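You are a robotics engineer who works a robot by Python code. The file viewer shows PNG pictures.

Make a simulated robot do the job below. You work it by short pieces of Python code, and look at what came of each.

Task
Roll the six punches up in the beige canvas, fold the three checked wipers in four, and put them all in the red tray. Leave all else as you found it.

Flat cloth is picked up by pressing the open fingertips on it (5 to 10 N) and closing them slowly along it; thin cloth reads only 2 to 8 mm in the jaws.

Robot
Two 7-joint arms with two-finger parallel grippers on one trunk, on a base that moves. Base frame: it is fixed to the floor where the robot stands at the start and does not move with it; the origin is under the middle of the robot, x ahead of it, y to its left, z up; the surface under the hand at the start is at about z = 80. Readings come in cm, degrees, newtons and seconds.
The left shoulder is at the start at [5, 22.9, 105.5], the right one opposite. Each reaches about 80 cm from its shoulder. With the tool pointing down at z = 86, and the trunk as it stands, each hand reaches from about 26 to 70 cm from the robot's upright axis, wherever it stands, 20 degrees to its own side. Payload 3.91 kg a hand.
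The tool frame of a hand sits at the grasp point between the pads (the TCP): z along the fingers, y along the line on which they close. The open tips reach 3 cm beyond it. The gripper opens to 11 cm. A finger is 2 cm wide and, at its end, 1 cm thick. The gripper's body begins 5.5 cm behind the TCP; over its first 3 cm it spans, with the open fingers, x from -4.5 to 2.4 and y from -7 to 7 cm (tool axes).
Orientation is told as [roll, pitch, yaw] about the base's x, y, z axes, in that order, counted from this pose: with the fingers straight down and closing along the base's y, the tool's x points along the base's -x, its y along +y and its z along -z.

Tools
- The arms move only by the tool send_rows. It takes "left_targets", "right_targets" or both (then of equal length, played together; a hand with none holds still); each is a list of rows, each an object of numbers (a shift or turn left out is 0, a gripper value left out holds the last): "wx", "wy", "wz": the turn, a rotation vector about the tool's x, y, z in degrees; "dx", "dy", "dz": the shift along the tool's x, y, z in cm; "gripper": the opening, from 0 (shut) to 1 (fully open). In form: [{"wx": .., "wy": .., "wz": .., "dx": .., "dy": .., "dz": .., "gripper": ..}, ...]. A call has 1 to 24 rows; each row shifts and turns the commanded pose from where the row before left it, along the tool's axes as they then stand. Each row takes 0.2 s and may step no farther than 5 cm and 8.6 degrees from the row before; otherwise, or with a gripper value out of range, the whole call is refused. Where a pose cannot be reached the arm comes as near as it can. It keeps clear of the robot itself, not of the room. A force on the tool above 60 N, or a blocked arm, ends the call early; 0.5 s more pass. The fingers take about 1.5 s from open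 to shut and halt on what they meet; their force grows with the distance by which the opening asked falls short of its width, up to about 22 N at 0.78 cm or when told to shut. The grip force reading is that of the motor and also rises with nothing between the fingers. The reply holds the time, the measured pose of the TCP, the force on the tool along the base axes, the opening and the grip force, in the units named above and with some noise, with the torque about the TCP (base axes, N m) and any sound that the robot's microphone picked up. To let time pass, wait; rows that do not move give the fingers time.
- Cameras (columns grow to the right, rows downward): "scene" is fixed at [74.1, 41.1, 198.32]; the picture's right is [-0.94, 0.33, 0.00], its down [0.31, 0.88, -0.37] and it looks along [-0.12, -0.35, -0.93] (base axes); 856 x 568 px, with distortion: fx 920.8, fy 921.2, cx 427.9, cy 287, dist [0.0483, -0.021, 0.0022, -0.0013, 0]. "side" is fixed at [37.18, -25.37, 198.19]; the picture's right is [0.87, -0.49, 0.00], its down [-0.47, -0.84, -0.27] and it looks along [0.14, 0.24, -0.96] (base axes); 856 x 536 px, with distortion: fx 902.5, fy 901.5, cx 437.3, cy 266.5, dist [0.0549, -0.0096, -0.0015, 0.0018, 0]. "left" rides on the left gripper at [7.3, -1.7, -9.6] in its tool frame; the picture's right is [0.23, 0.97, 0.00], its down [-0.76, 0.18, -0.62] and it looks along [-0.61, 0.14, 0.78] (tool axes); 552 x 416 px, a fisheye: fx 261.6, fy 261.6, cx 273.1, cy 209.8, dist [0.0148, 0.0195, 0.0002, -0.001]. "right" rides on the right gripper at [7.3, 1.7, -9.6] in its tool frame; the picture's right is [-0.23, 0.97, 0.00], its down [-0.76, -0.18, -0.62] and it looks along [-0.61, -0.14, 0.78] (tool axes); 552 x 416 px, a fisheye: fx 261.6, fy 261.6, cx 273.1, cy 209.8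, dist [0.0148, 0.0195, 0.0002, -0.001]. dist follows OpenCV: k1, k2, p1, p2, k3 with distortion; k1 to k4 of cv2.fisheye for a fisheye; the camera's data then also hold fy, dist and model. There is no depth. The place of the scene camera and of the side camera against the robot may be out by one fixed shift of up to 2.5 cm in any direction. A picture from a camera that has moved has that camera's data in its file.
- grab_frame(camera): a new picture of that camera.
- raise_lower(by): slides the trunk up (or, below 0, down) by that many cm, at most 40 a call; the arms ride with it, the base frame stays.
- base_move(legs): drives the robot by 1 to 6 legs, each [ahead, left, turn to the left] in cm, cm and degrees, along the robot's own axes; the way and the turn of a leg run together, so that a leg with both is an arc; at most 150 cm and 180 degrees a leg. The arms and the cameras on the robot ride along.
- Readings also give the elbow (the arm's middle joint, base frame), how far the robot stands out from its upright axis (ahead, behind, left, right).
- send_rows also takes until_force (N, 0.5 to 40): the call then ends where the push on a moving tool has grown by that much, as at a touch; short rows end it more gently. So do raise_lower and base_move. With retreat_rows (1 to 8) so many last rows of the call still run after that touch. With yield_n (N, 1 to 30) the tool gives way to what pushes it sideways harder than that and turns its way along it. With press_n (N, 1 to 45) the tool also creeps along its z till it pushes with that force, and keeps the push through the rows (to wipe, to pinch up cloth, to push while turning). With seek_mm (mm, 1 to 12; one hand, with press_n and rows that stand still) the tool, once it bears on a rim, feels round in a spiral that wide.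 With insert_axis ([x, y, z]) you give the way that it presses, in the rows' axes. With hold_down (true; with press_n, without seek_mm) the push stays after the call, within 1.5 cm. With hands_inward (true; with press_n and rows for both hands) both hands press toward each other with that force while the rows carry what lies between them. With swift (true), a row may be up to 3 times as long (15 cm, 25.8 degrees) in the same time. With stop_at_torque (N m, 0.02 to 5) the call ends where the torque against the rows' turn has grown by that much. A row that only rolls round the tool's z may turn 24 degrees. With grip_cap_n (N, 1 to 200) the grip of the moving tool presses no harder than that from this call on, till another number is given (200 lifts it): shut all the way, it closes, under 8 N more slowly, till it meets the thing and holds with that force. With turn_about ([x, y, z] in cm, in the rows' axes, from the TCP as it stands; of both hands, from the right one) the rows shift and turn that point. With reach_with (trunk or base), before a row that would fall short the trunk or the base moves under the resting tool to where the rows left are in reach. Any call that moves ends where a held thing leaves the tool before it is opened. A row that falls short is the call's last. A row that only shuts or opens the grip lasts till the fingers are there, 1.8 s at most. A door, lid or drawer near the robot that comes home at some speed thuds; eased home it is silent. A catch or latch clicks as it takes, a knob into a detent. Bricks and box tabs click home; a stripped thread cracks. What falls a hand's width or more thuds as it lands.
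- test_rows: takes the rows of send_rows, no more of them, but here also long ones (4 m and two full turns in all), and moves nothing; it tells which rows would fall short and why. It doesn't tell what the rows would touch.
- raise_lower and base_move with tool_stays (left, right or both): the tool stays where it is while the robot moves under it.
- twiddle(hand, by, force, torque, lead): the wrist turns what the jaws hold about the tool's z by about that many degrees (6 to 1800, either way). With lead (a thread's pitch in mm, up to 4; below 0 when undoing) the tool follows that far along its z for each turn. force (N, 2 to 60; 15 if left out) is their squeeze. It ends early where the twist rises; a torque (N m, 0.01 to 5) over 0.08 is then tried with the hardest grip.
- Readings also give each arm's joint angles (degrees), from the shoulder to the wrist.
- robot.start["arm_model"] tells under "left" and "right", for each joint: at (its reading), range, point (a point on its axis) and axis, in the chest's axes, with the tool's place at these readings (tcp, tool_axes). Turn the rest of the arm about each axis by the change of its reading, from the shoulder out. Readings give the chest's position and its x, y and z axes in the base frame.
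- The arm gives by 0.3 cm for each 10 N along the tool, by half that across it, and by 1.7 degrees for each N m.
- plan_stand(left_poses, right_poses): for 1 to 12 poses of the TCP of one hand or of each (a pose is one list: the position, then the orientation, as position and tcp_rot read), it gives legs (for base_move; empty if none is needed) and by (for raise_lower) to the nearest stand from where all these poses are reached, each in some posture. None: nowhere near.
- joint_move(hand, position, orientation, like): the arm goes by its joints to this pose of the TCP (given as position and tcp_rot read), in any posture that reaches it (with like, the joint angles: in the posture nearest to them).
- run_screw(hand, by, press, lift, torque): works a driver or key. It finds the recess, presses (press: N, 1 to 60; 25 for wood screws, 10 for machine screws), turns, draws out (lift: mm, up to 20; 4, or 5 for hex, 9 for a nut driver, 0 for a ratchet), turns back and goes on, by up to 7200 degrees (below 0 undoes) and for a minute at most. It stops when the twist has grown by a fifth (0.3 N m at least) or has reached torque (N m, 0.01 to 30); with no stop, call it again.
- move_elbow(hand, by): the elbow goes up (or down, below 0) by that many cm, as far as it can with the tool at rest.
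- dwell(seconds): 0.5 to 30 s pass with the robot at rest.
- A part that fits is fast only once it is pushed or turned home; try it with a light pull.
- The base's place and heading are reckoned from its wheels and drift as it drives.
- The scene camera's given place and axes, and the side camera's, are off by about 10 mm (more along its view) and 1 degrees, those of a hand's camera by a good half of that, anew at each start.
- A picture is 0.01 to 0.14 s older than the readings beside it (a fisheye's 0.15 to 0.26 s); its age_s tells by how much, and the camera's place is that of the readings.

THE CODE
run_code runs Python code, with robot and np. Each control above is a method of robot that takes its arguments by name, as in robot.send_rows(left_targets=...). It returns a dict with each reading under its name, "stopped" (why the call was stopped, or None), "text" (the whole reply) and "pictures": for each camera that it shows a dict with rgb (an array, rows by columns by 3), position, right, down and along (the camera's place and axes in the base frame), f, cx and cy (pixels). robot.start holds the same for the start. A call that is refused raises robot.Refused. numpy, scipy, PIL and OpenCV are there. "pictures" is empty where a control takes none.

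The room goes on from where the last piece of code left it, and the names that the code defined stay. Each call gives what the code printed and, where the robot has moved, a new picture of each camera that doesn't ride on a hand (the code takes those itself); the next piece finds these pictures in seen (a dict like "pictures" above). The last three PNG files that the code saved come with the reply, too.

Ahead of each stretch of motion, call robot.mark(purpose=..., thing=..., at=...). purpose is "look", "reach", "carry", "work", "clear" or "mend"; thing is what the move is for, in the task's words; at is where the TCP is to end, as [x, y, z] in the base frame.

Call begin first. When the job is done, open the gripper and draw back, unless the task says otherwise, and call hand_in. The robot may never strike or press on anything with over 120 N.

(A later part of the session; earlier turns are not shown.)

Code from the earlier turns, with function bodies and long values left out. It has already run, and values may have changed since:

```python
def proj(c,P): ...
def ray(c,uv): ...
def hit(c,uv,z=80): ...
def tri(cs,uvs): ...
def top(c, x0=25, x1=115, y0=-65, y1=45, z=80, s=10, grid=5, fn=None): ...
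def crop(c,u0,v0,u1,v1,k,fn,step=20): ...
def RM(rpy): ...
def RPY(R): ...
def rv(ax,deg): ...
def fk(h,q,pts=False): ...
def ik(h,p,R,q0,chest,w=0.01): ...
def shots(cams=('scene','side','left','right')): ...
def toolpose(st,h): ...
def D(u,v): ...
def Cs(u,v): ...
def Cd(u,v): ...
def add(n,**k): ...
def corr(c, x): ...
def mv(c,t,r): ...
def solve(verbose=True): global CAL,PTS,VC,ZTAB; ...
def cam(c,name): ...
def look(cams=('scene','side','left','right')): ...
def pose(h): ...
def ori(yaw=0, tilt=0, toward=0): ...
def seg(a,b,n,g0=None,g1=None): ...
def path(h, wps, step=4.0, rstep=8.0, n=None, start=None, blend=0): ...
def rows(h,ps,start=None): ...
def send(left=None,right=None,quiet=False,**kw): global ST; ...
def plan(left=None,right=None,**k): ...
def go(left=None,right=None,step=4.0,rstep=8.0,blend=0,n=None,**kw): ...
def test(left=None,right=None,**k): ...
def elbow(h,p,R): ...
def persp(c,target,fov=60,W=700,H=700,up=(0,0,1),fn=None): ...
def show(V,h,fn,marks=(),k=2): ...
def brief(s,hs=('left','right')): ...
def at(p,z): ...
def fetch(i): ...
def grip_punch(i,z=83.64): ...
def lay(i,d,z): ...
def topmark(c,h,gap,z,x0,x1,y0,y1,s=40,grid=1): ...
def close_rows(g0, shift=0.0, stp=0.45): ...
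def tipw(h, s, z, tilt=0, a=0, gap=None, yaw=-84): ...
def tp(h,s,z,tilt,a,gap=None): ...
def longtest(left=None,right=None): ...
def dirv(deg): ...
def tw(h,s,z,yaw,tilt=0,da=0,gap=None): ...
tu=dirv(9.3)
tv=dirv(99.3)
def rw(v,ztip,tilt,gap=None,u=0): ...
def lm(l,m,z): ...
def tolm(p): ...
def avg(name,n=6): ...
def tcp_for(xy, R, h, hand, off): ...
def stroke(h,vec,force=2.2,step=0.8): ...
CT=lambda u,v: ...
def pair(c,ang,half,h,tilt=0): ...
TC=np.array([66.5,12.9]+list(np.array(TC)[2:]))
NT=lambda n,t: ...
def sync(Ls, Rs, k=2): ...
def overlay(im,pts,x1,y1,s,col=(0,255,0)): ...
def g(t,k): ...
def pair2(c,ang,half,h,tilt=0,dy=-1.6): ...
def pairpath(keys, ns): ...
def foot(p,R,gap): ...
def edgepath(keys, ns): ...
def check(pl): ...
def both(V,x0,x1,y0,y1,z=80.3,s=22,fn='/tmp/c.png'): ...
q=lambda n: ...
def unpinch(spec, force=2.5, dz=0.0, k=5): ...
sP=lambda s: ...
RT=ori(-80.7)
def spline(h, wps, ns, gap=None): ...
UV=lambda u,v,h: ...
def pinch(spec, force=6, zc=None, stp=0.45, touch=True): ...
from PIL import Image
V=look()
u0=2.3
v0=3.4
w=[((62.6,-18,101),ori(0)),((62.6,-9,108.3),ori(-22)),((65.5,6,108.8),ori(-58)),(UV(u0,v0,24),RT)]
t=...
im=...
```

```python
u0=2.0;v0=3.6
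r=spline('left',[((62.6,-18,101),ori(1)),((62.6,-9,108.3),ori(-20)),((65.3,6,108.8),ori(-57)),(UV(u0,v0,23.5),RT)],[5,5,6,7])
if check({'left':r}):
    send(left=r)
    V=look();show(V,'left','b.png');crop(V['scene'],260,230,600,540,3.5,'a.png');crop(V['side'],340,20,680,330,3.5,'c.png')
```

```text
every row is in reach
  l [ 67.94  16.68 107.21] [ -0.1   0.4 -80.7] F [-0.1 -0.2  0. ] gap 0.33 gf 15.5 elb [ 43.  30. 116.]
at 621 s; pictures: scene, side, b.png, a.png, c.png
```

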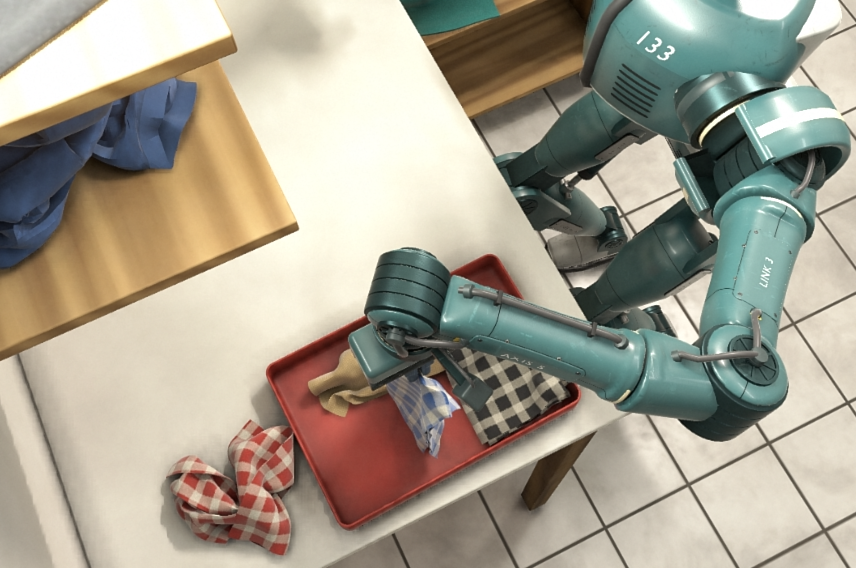

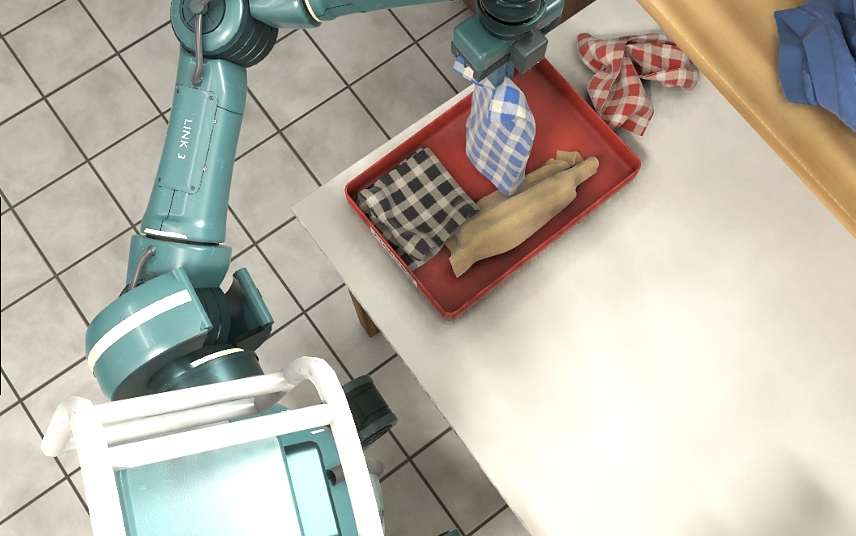

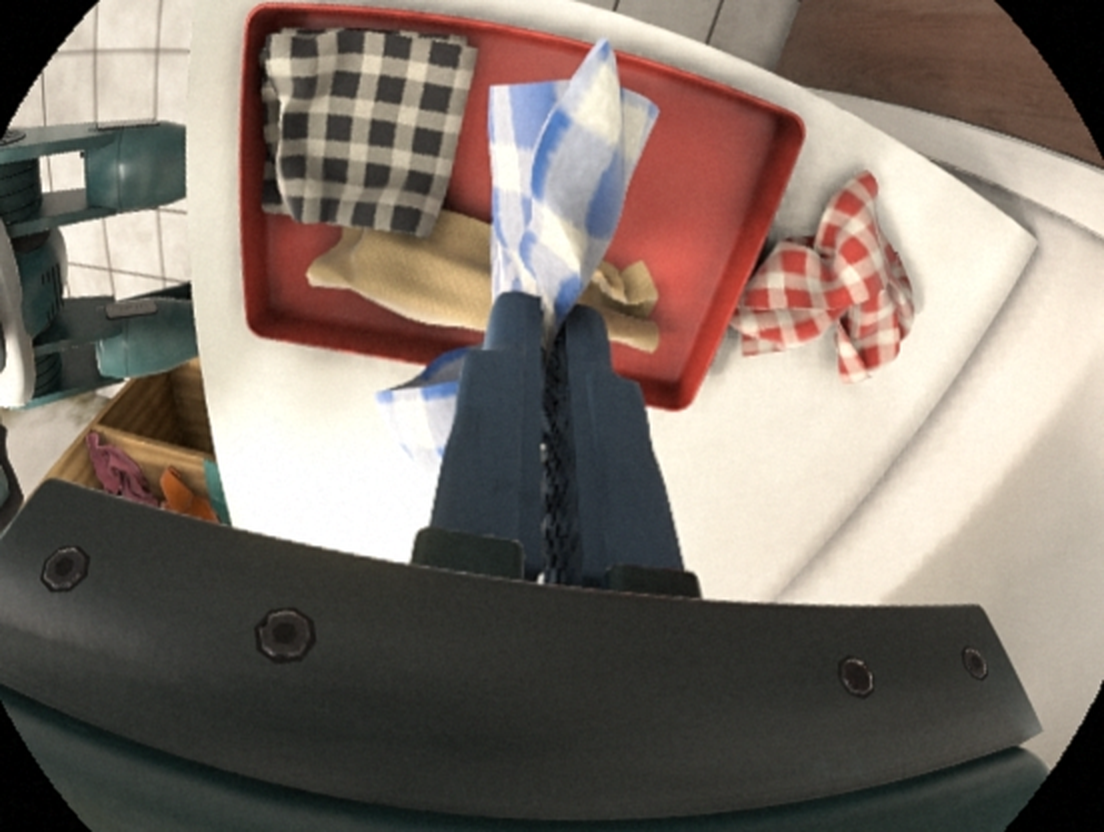

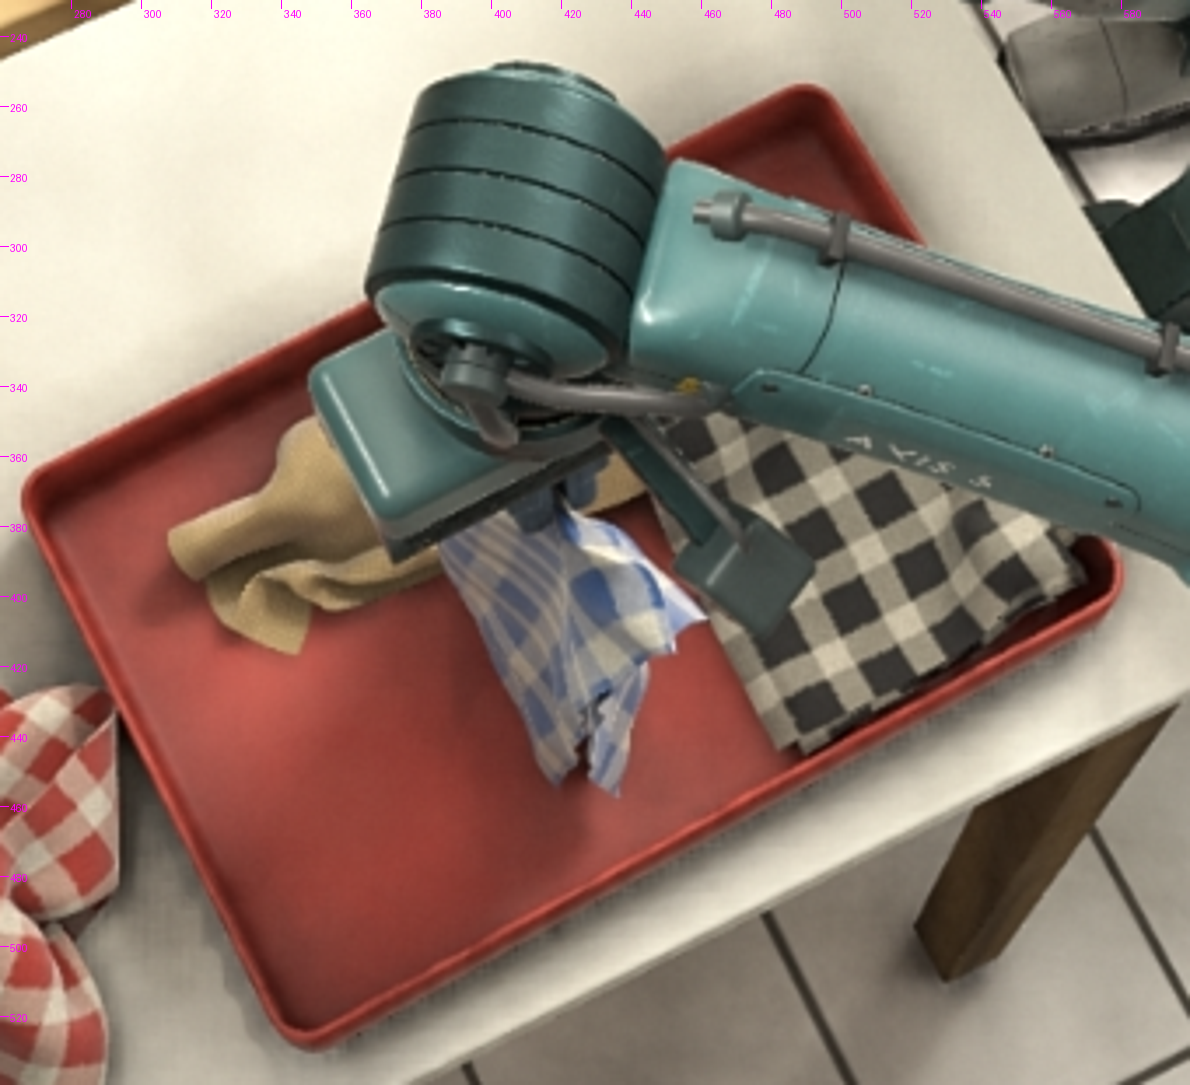

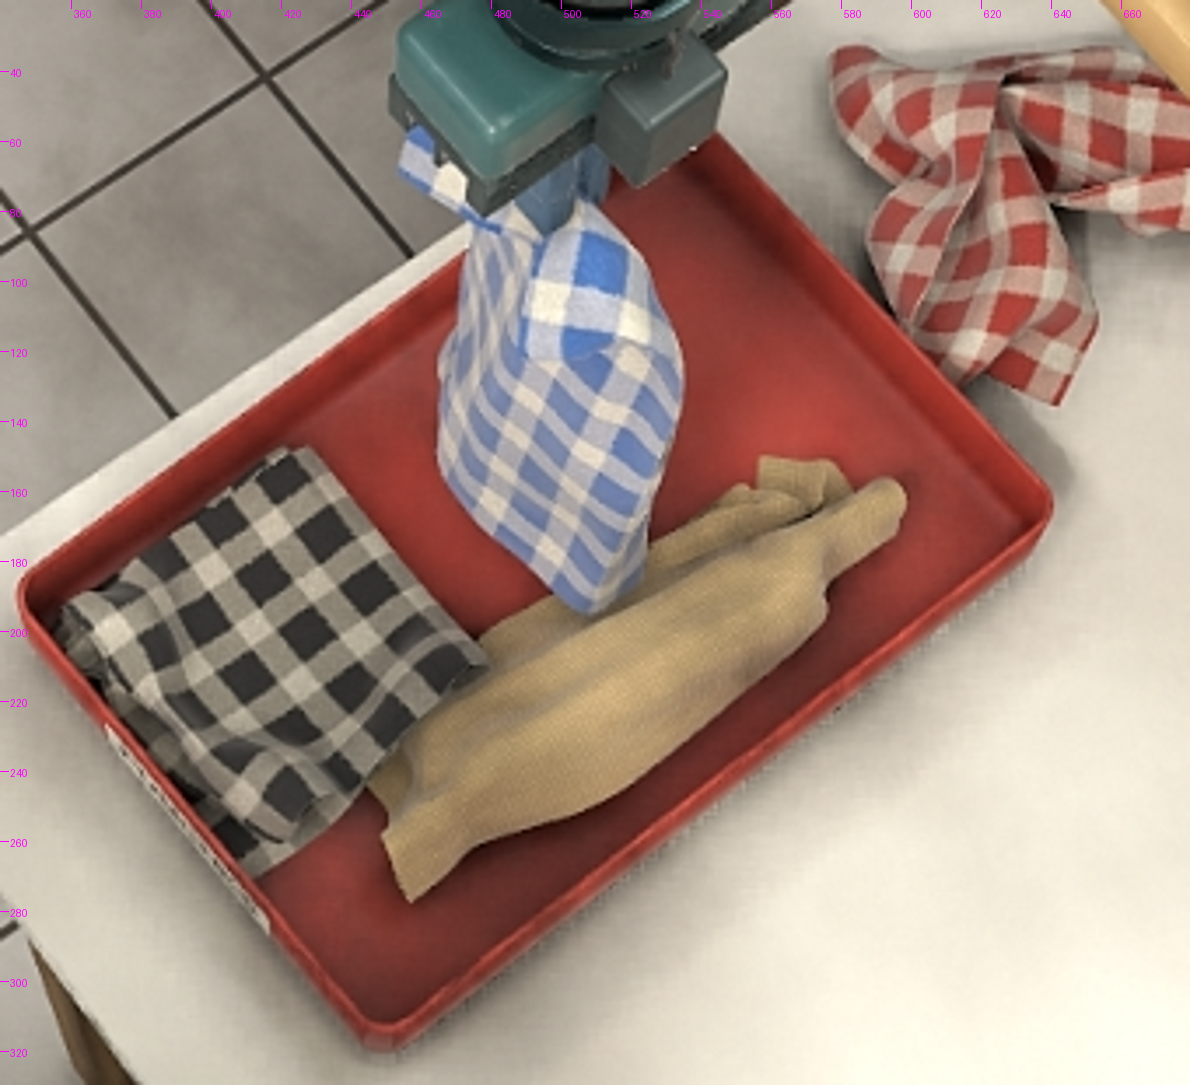

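```python
VH=V
toUV=lambda p:np.round([(np.array(p)[:2]-TC[:2])@tu[:2],(np.array(p)[:2]-TC[:2])@tv[:2]],1)
for c,uv in(('scene',(436,457)),('scene',(419,453)),('side',(509,194)),('side',(465,150))):
    print(c,toUV(hit(V[c],[uv],83.3)[0]))
v0=3.7
r=spline('left',[(UV(u0+0.6,v0,20.3),RT),(UV(u0+7.0,v0,14.5),RT),(UV(u0+14.3,v0,7.6),RT)],[3,6,6])
robot.mark(purpose='work',thing='blue checked wiper',at=[round(float(x),1) for x in UV(u0+14.3,v0,7.6)])
if check({'left':r}):
    send(left=r)
    V=look();show(V,'left','b.png');both(V,56,92,2,32,80.6,26,'a.png')
```

```text
scene [2.8 9. ]
scene [4.4 7.5]
side [ 0.1 -3.4]
side [-0.4  5.3]
every row is in reach
  l [82.03 19.12 91.25] [  0.1  -0.2 -80.6] F [ 0.2  0.1 -0.1] gap 0.33 gf 16.2 elb [ 52.  21. 109.]
at 624 s; pictures: scene, side, b.png, a.png
```

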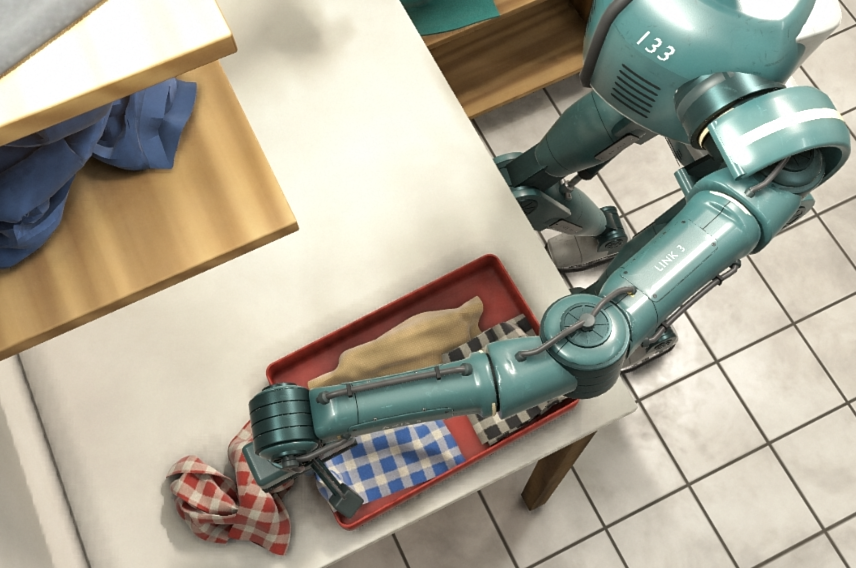

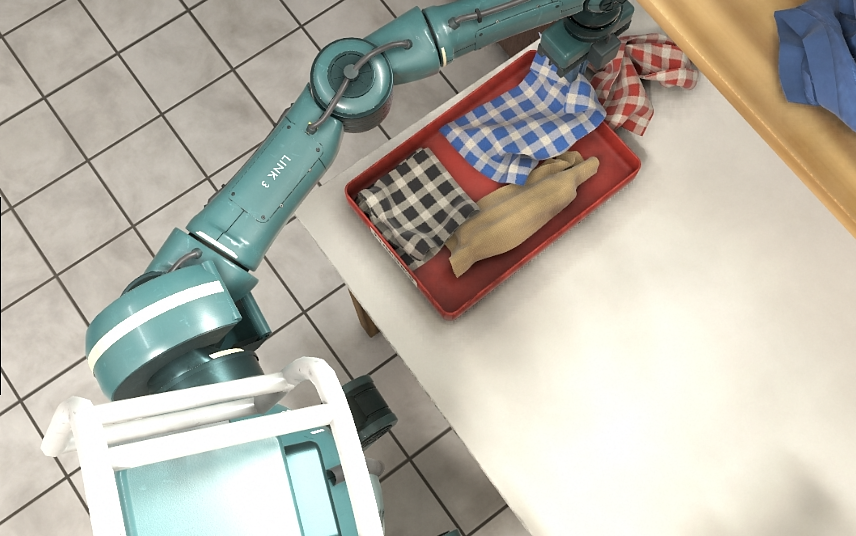

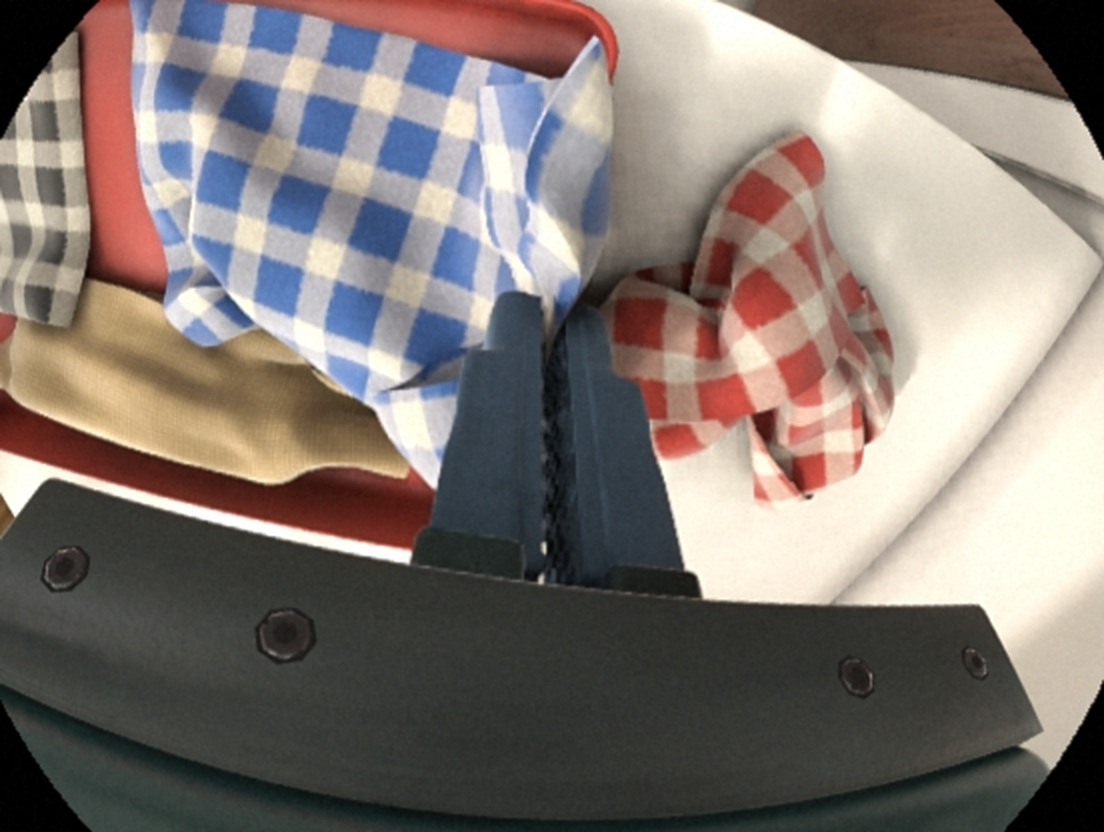

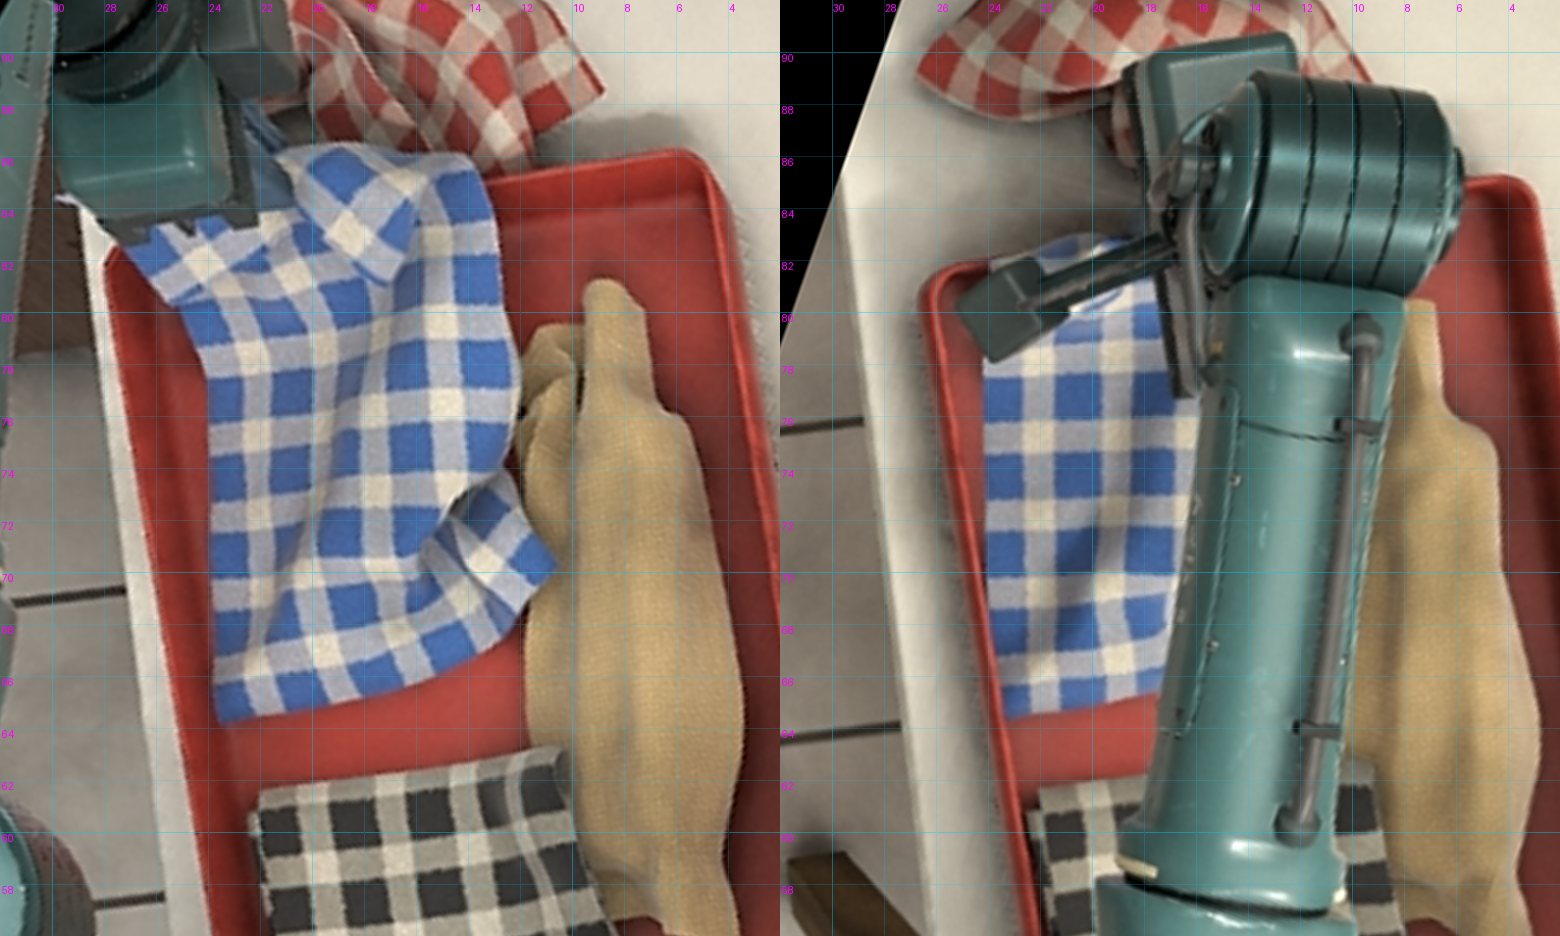

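```python
VH2=V
r=spline('left',[(UV(19.3,3.9,8.0),RT)],[5])
robot.mark(purpose='work',thing='blue checked wiper',at=[round(float(x),1) for x in UV(19.3,3.9,8.0)])
if check({'left':r}):
    send(left=r)
    V=look();show(V,'left','b.png');both(V,56,92,2,32,80.6,26,'a.png')
```

```text
left hand would fall short: row 4, 5 (row 4: the arm is stretched; short by 0.6 cm and 0.0 degrees; no clear posture reaches the last pose from here; it does with the base 10.0 cm ahead and 0.0 to the left; it does with the tool turned by [24.0, -18.0, 0.0] degrees about the base axes; with reach_wi
at 624 s; pictures: scene, side
```

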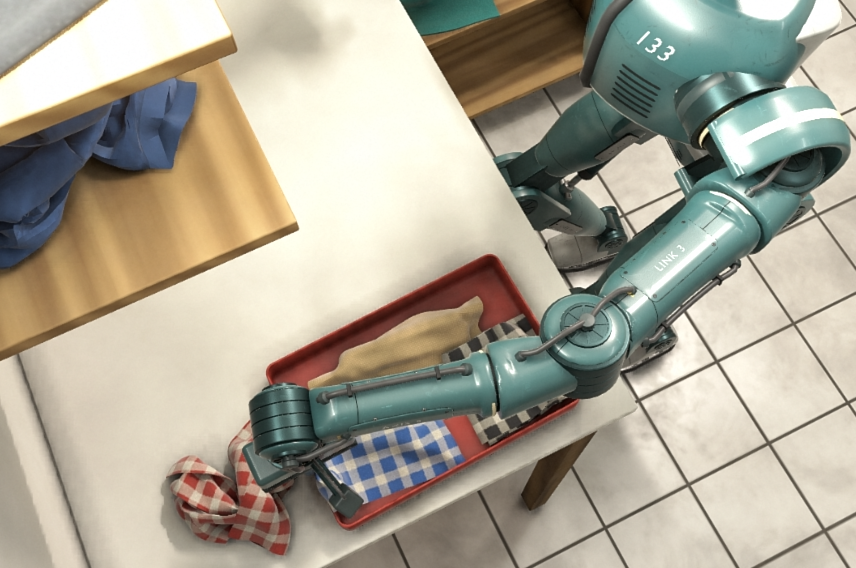

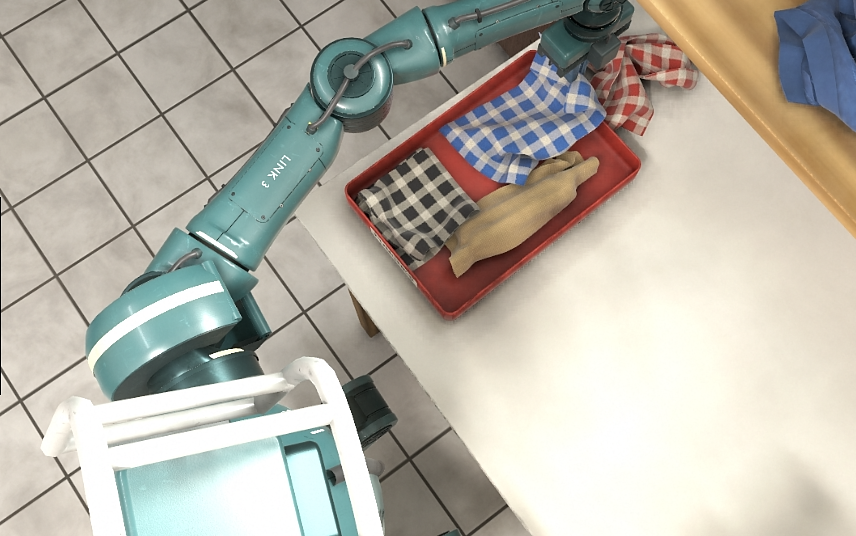

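```python
Rt=ori(-80.7,12,9.3)
r=spline('left',[(UV(18.9,3.9,8.0),Rt)],[5])
robot.mark(purpose='work',thing='blue checked wiper',at=[round(float(x),1) for x in UV(18.9,3.9,8.0)])
if check({'left':r}):
    send(left=r)
    V=look();show(V,'left','b.png');both(V,56,92,2,32,80.6,26,'a.png')
```

```text
every row is in reach
  l [84.53 19.83 91.64] [ 12.    0.1 -80.9] F [-0.4 -0.3  0.4] gap 0.33 gf 16.1 elb [ 51.  23. 109.]
at 626 s; pictures: scene, side, b.png, a.png
```

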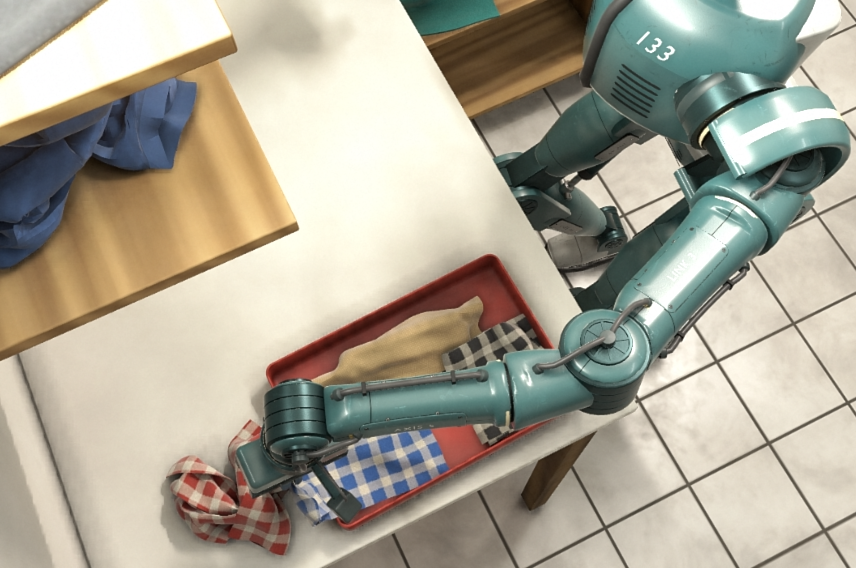

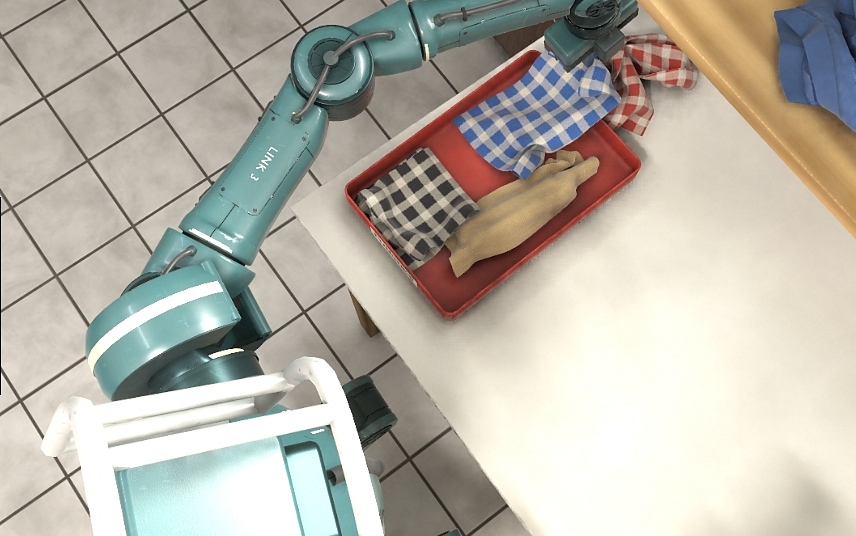

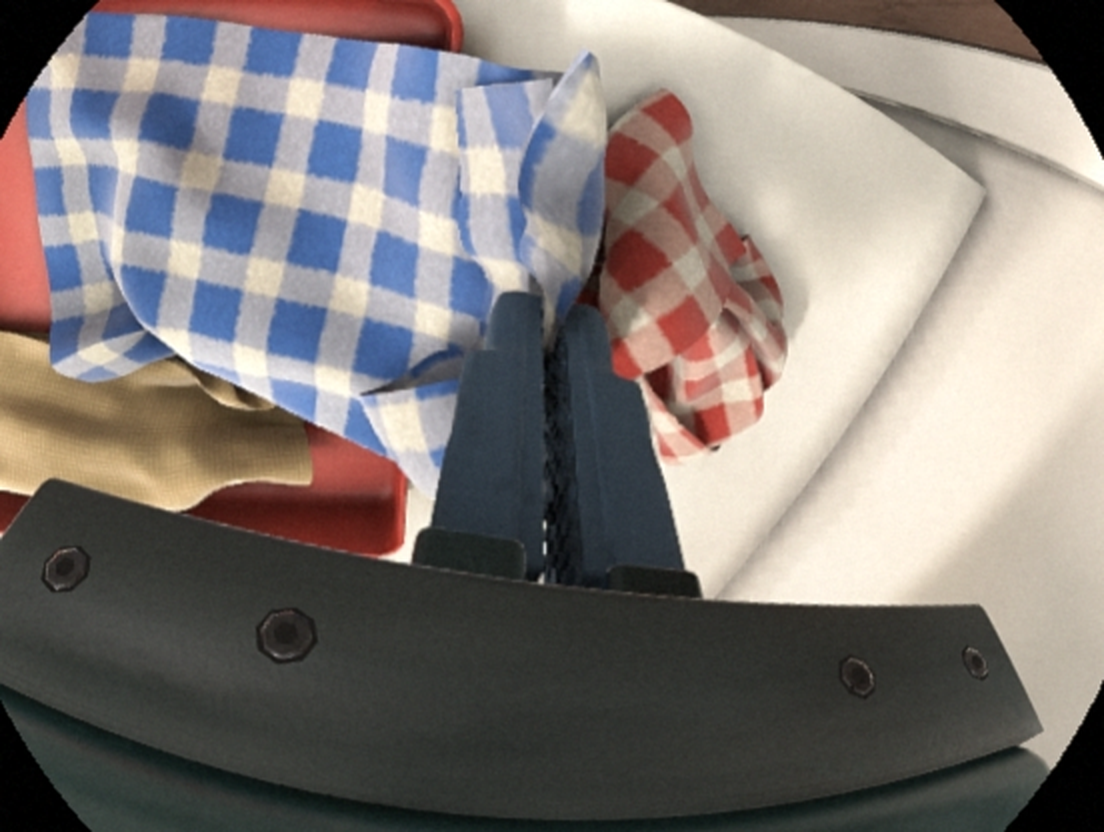

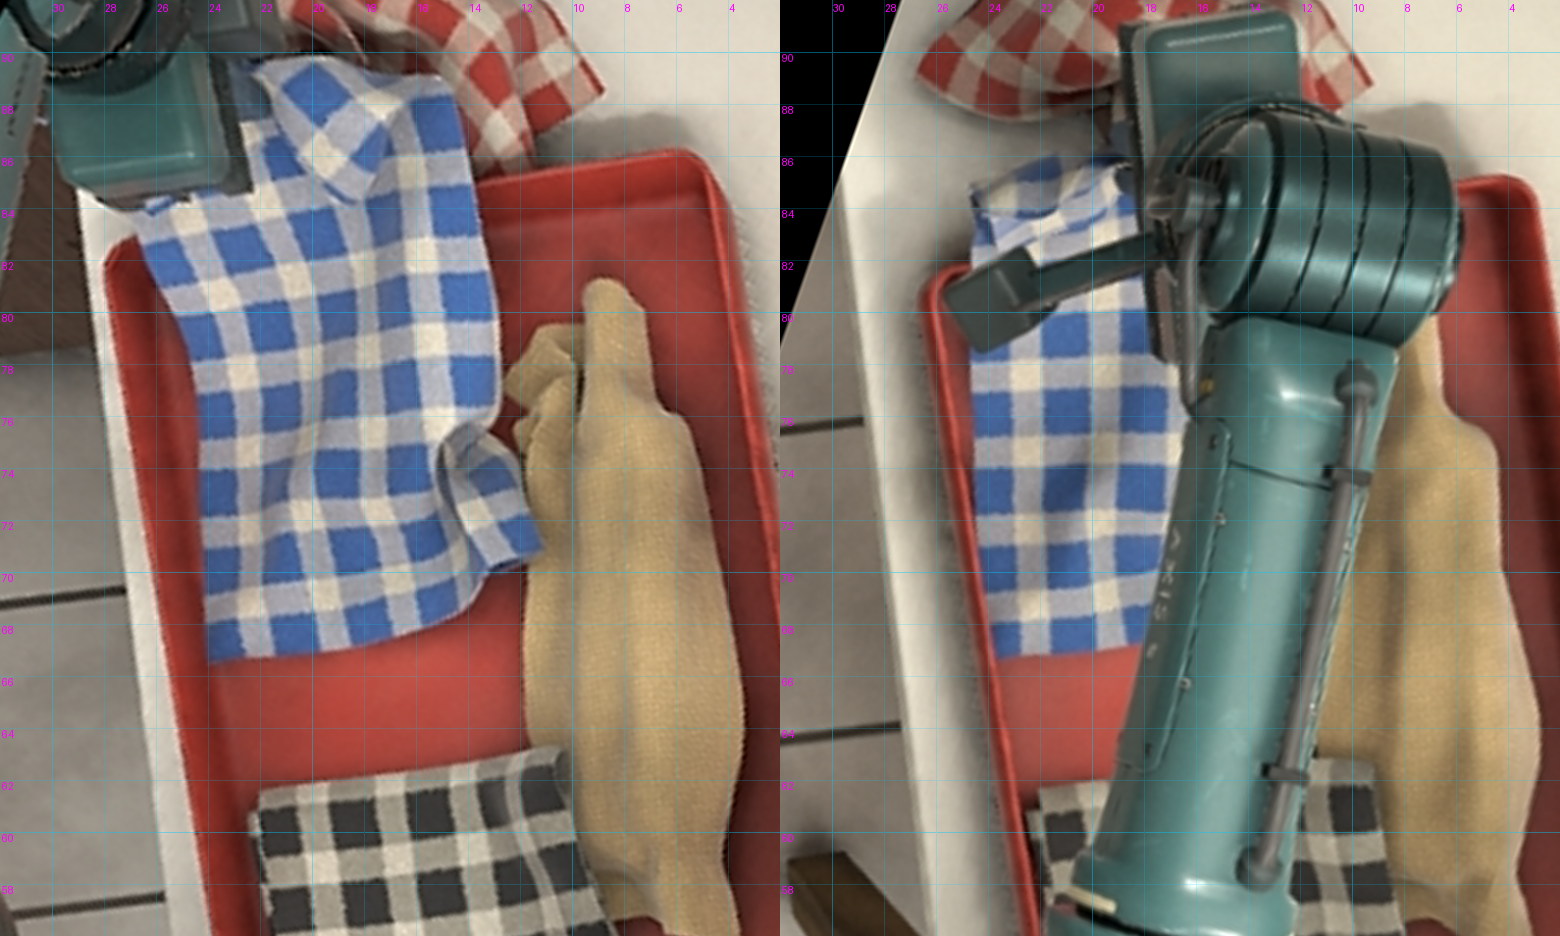

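```python
r=spline('left',[(UV(15.0,4.0,7.8),ori(-80.7,5,9.3)),(UV(10.6,4.1,5.8),RT),(UV(7.9,4.2,2.6),RT)],[4,4,4])
robot.mark(purpose='work',thing='blue checked wiper',at=[round(float(x),1) for x in UV(7.5,4.2,1.3)])
if check({'left':r}):
    send(left=r)
    V=look();show(V,'left','b.png');both(V,56,92,2,32,80.9,26,'a.png')
```

```text
every row is in reach
  l [73.58 18.26 86.17] [ -0.1  -0.1 -80.7] F [0.1 0.  0.5] gap 0.33 gf 15.7 elb [ 46.  30. 109.]
at 629 s; pictures: scene, side, b.png, a.png
```

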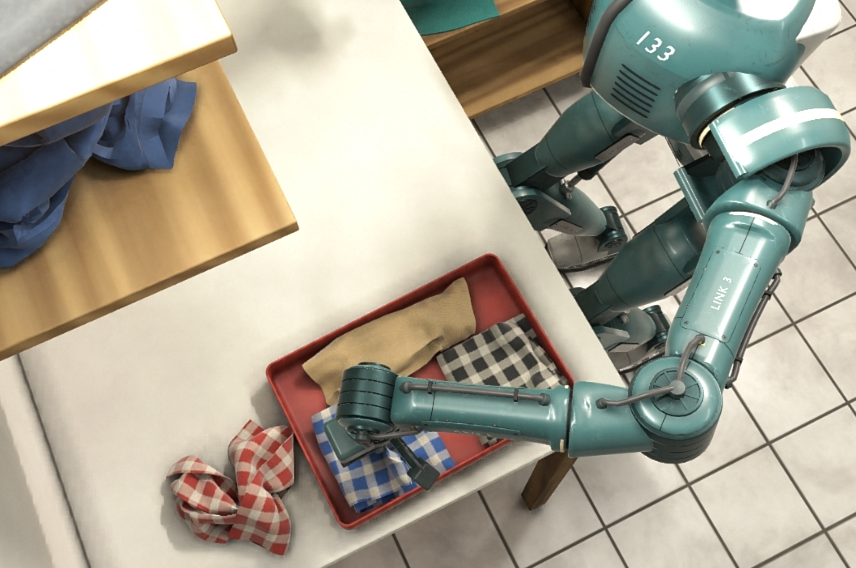

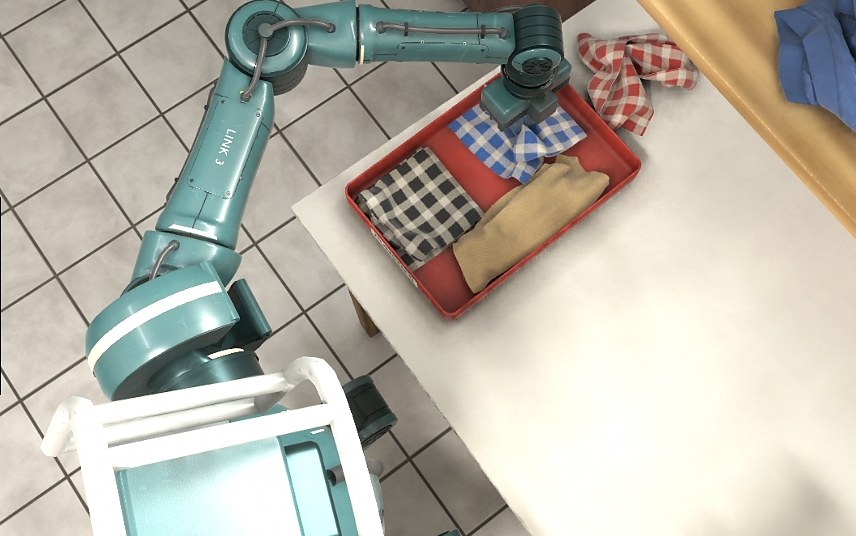

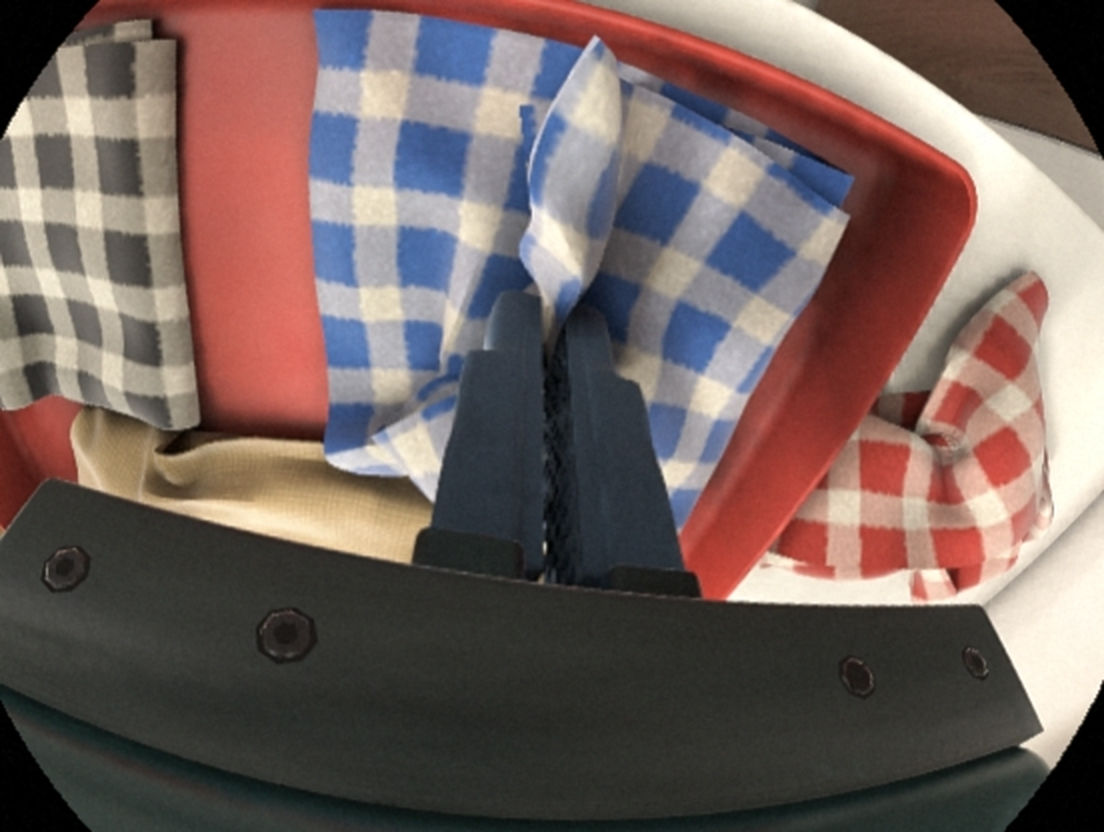

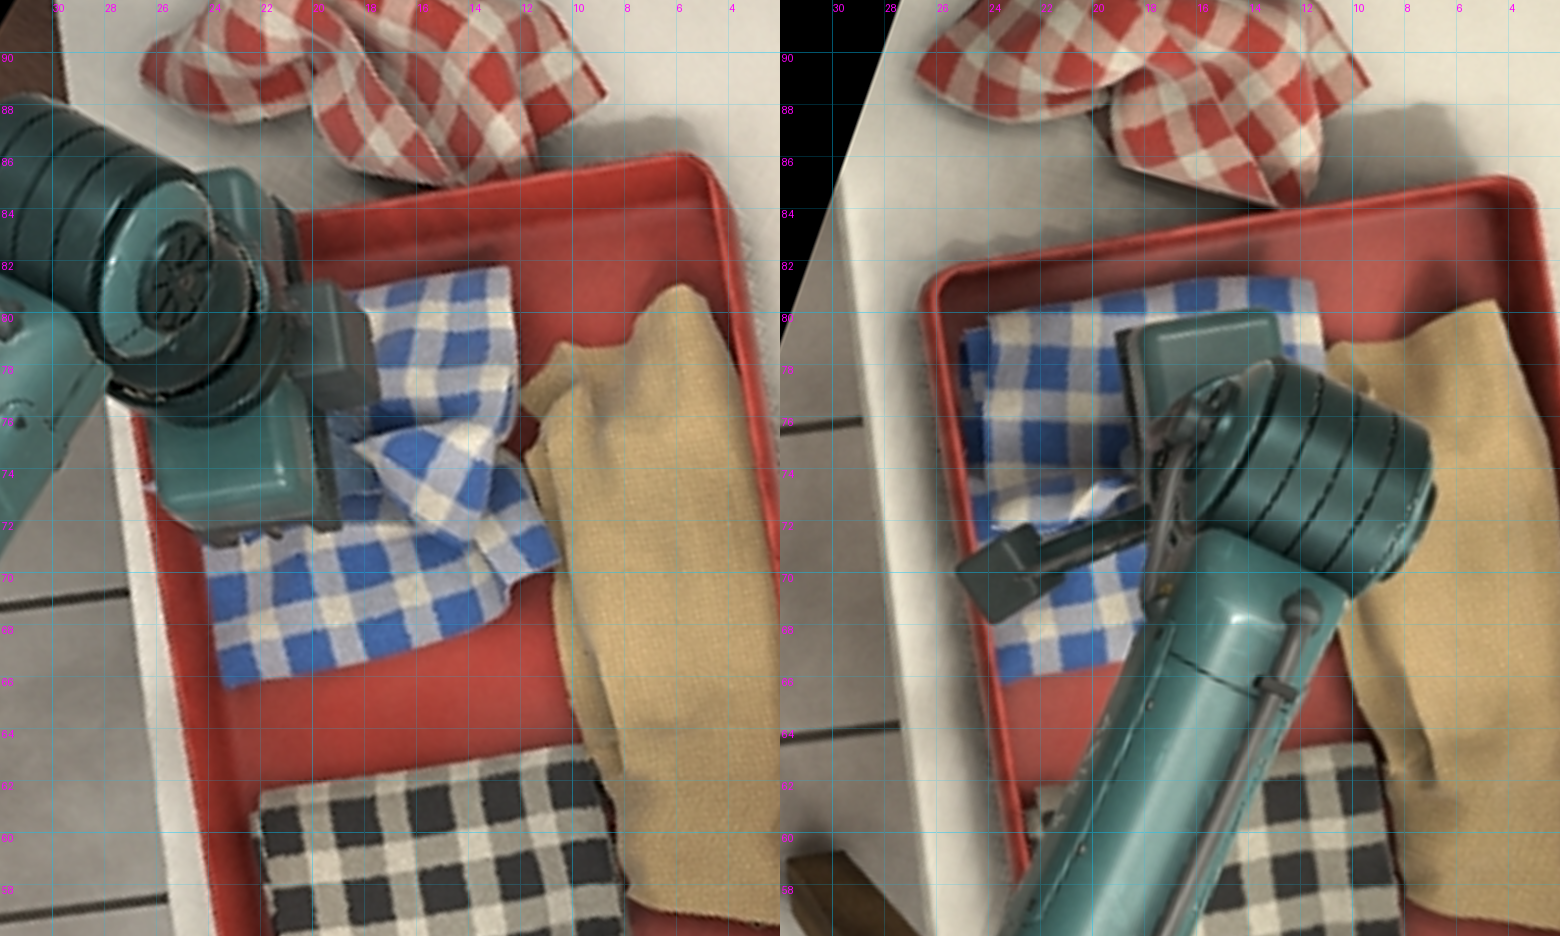

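```python
cs=avg('side',6);cc=avg('scene',6)
crop(cs,420,120,660,330,5,'a.png');crop(cc,270,250,520,430,5,'b.png')
Image.fromarray(np.hstack([top(c,x0=48,x1=88,y0=-4,y1=18,z=81.5,s=28,grid=2) for c in(cs,cc,VH['side'])])).save('c.png')
```

```text
at 629 s; pictures: a.png, b.png, c.png
```

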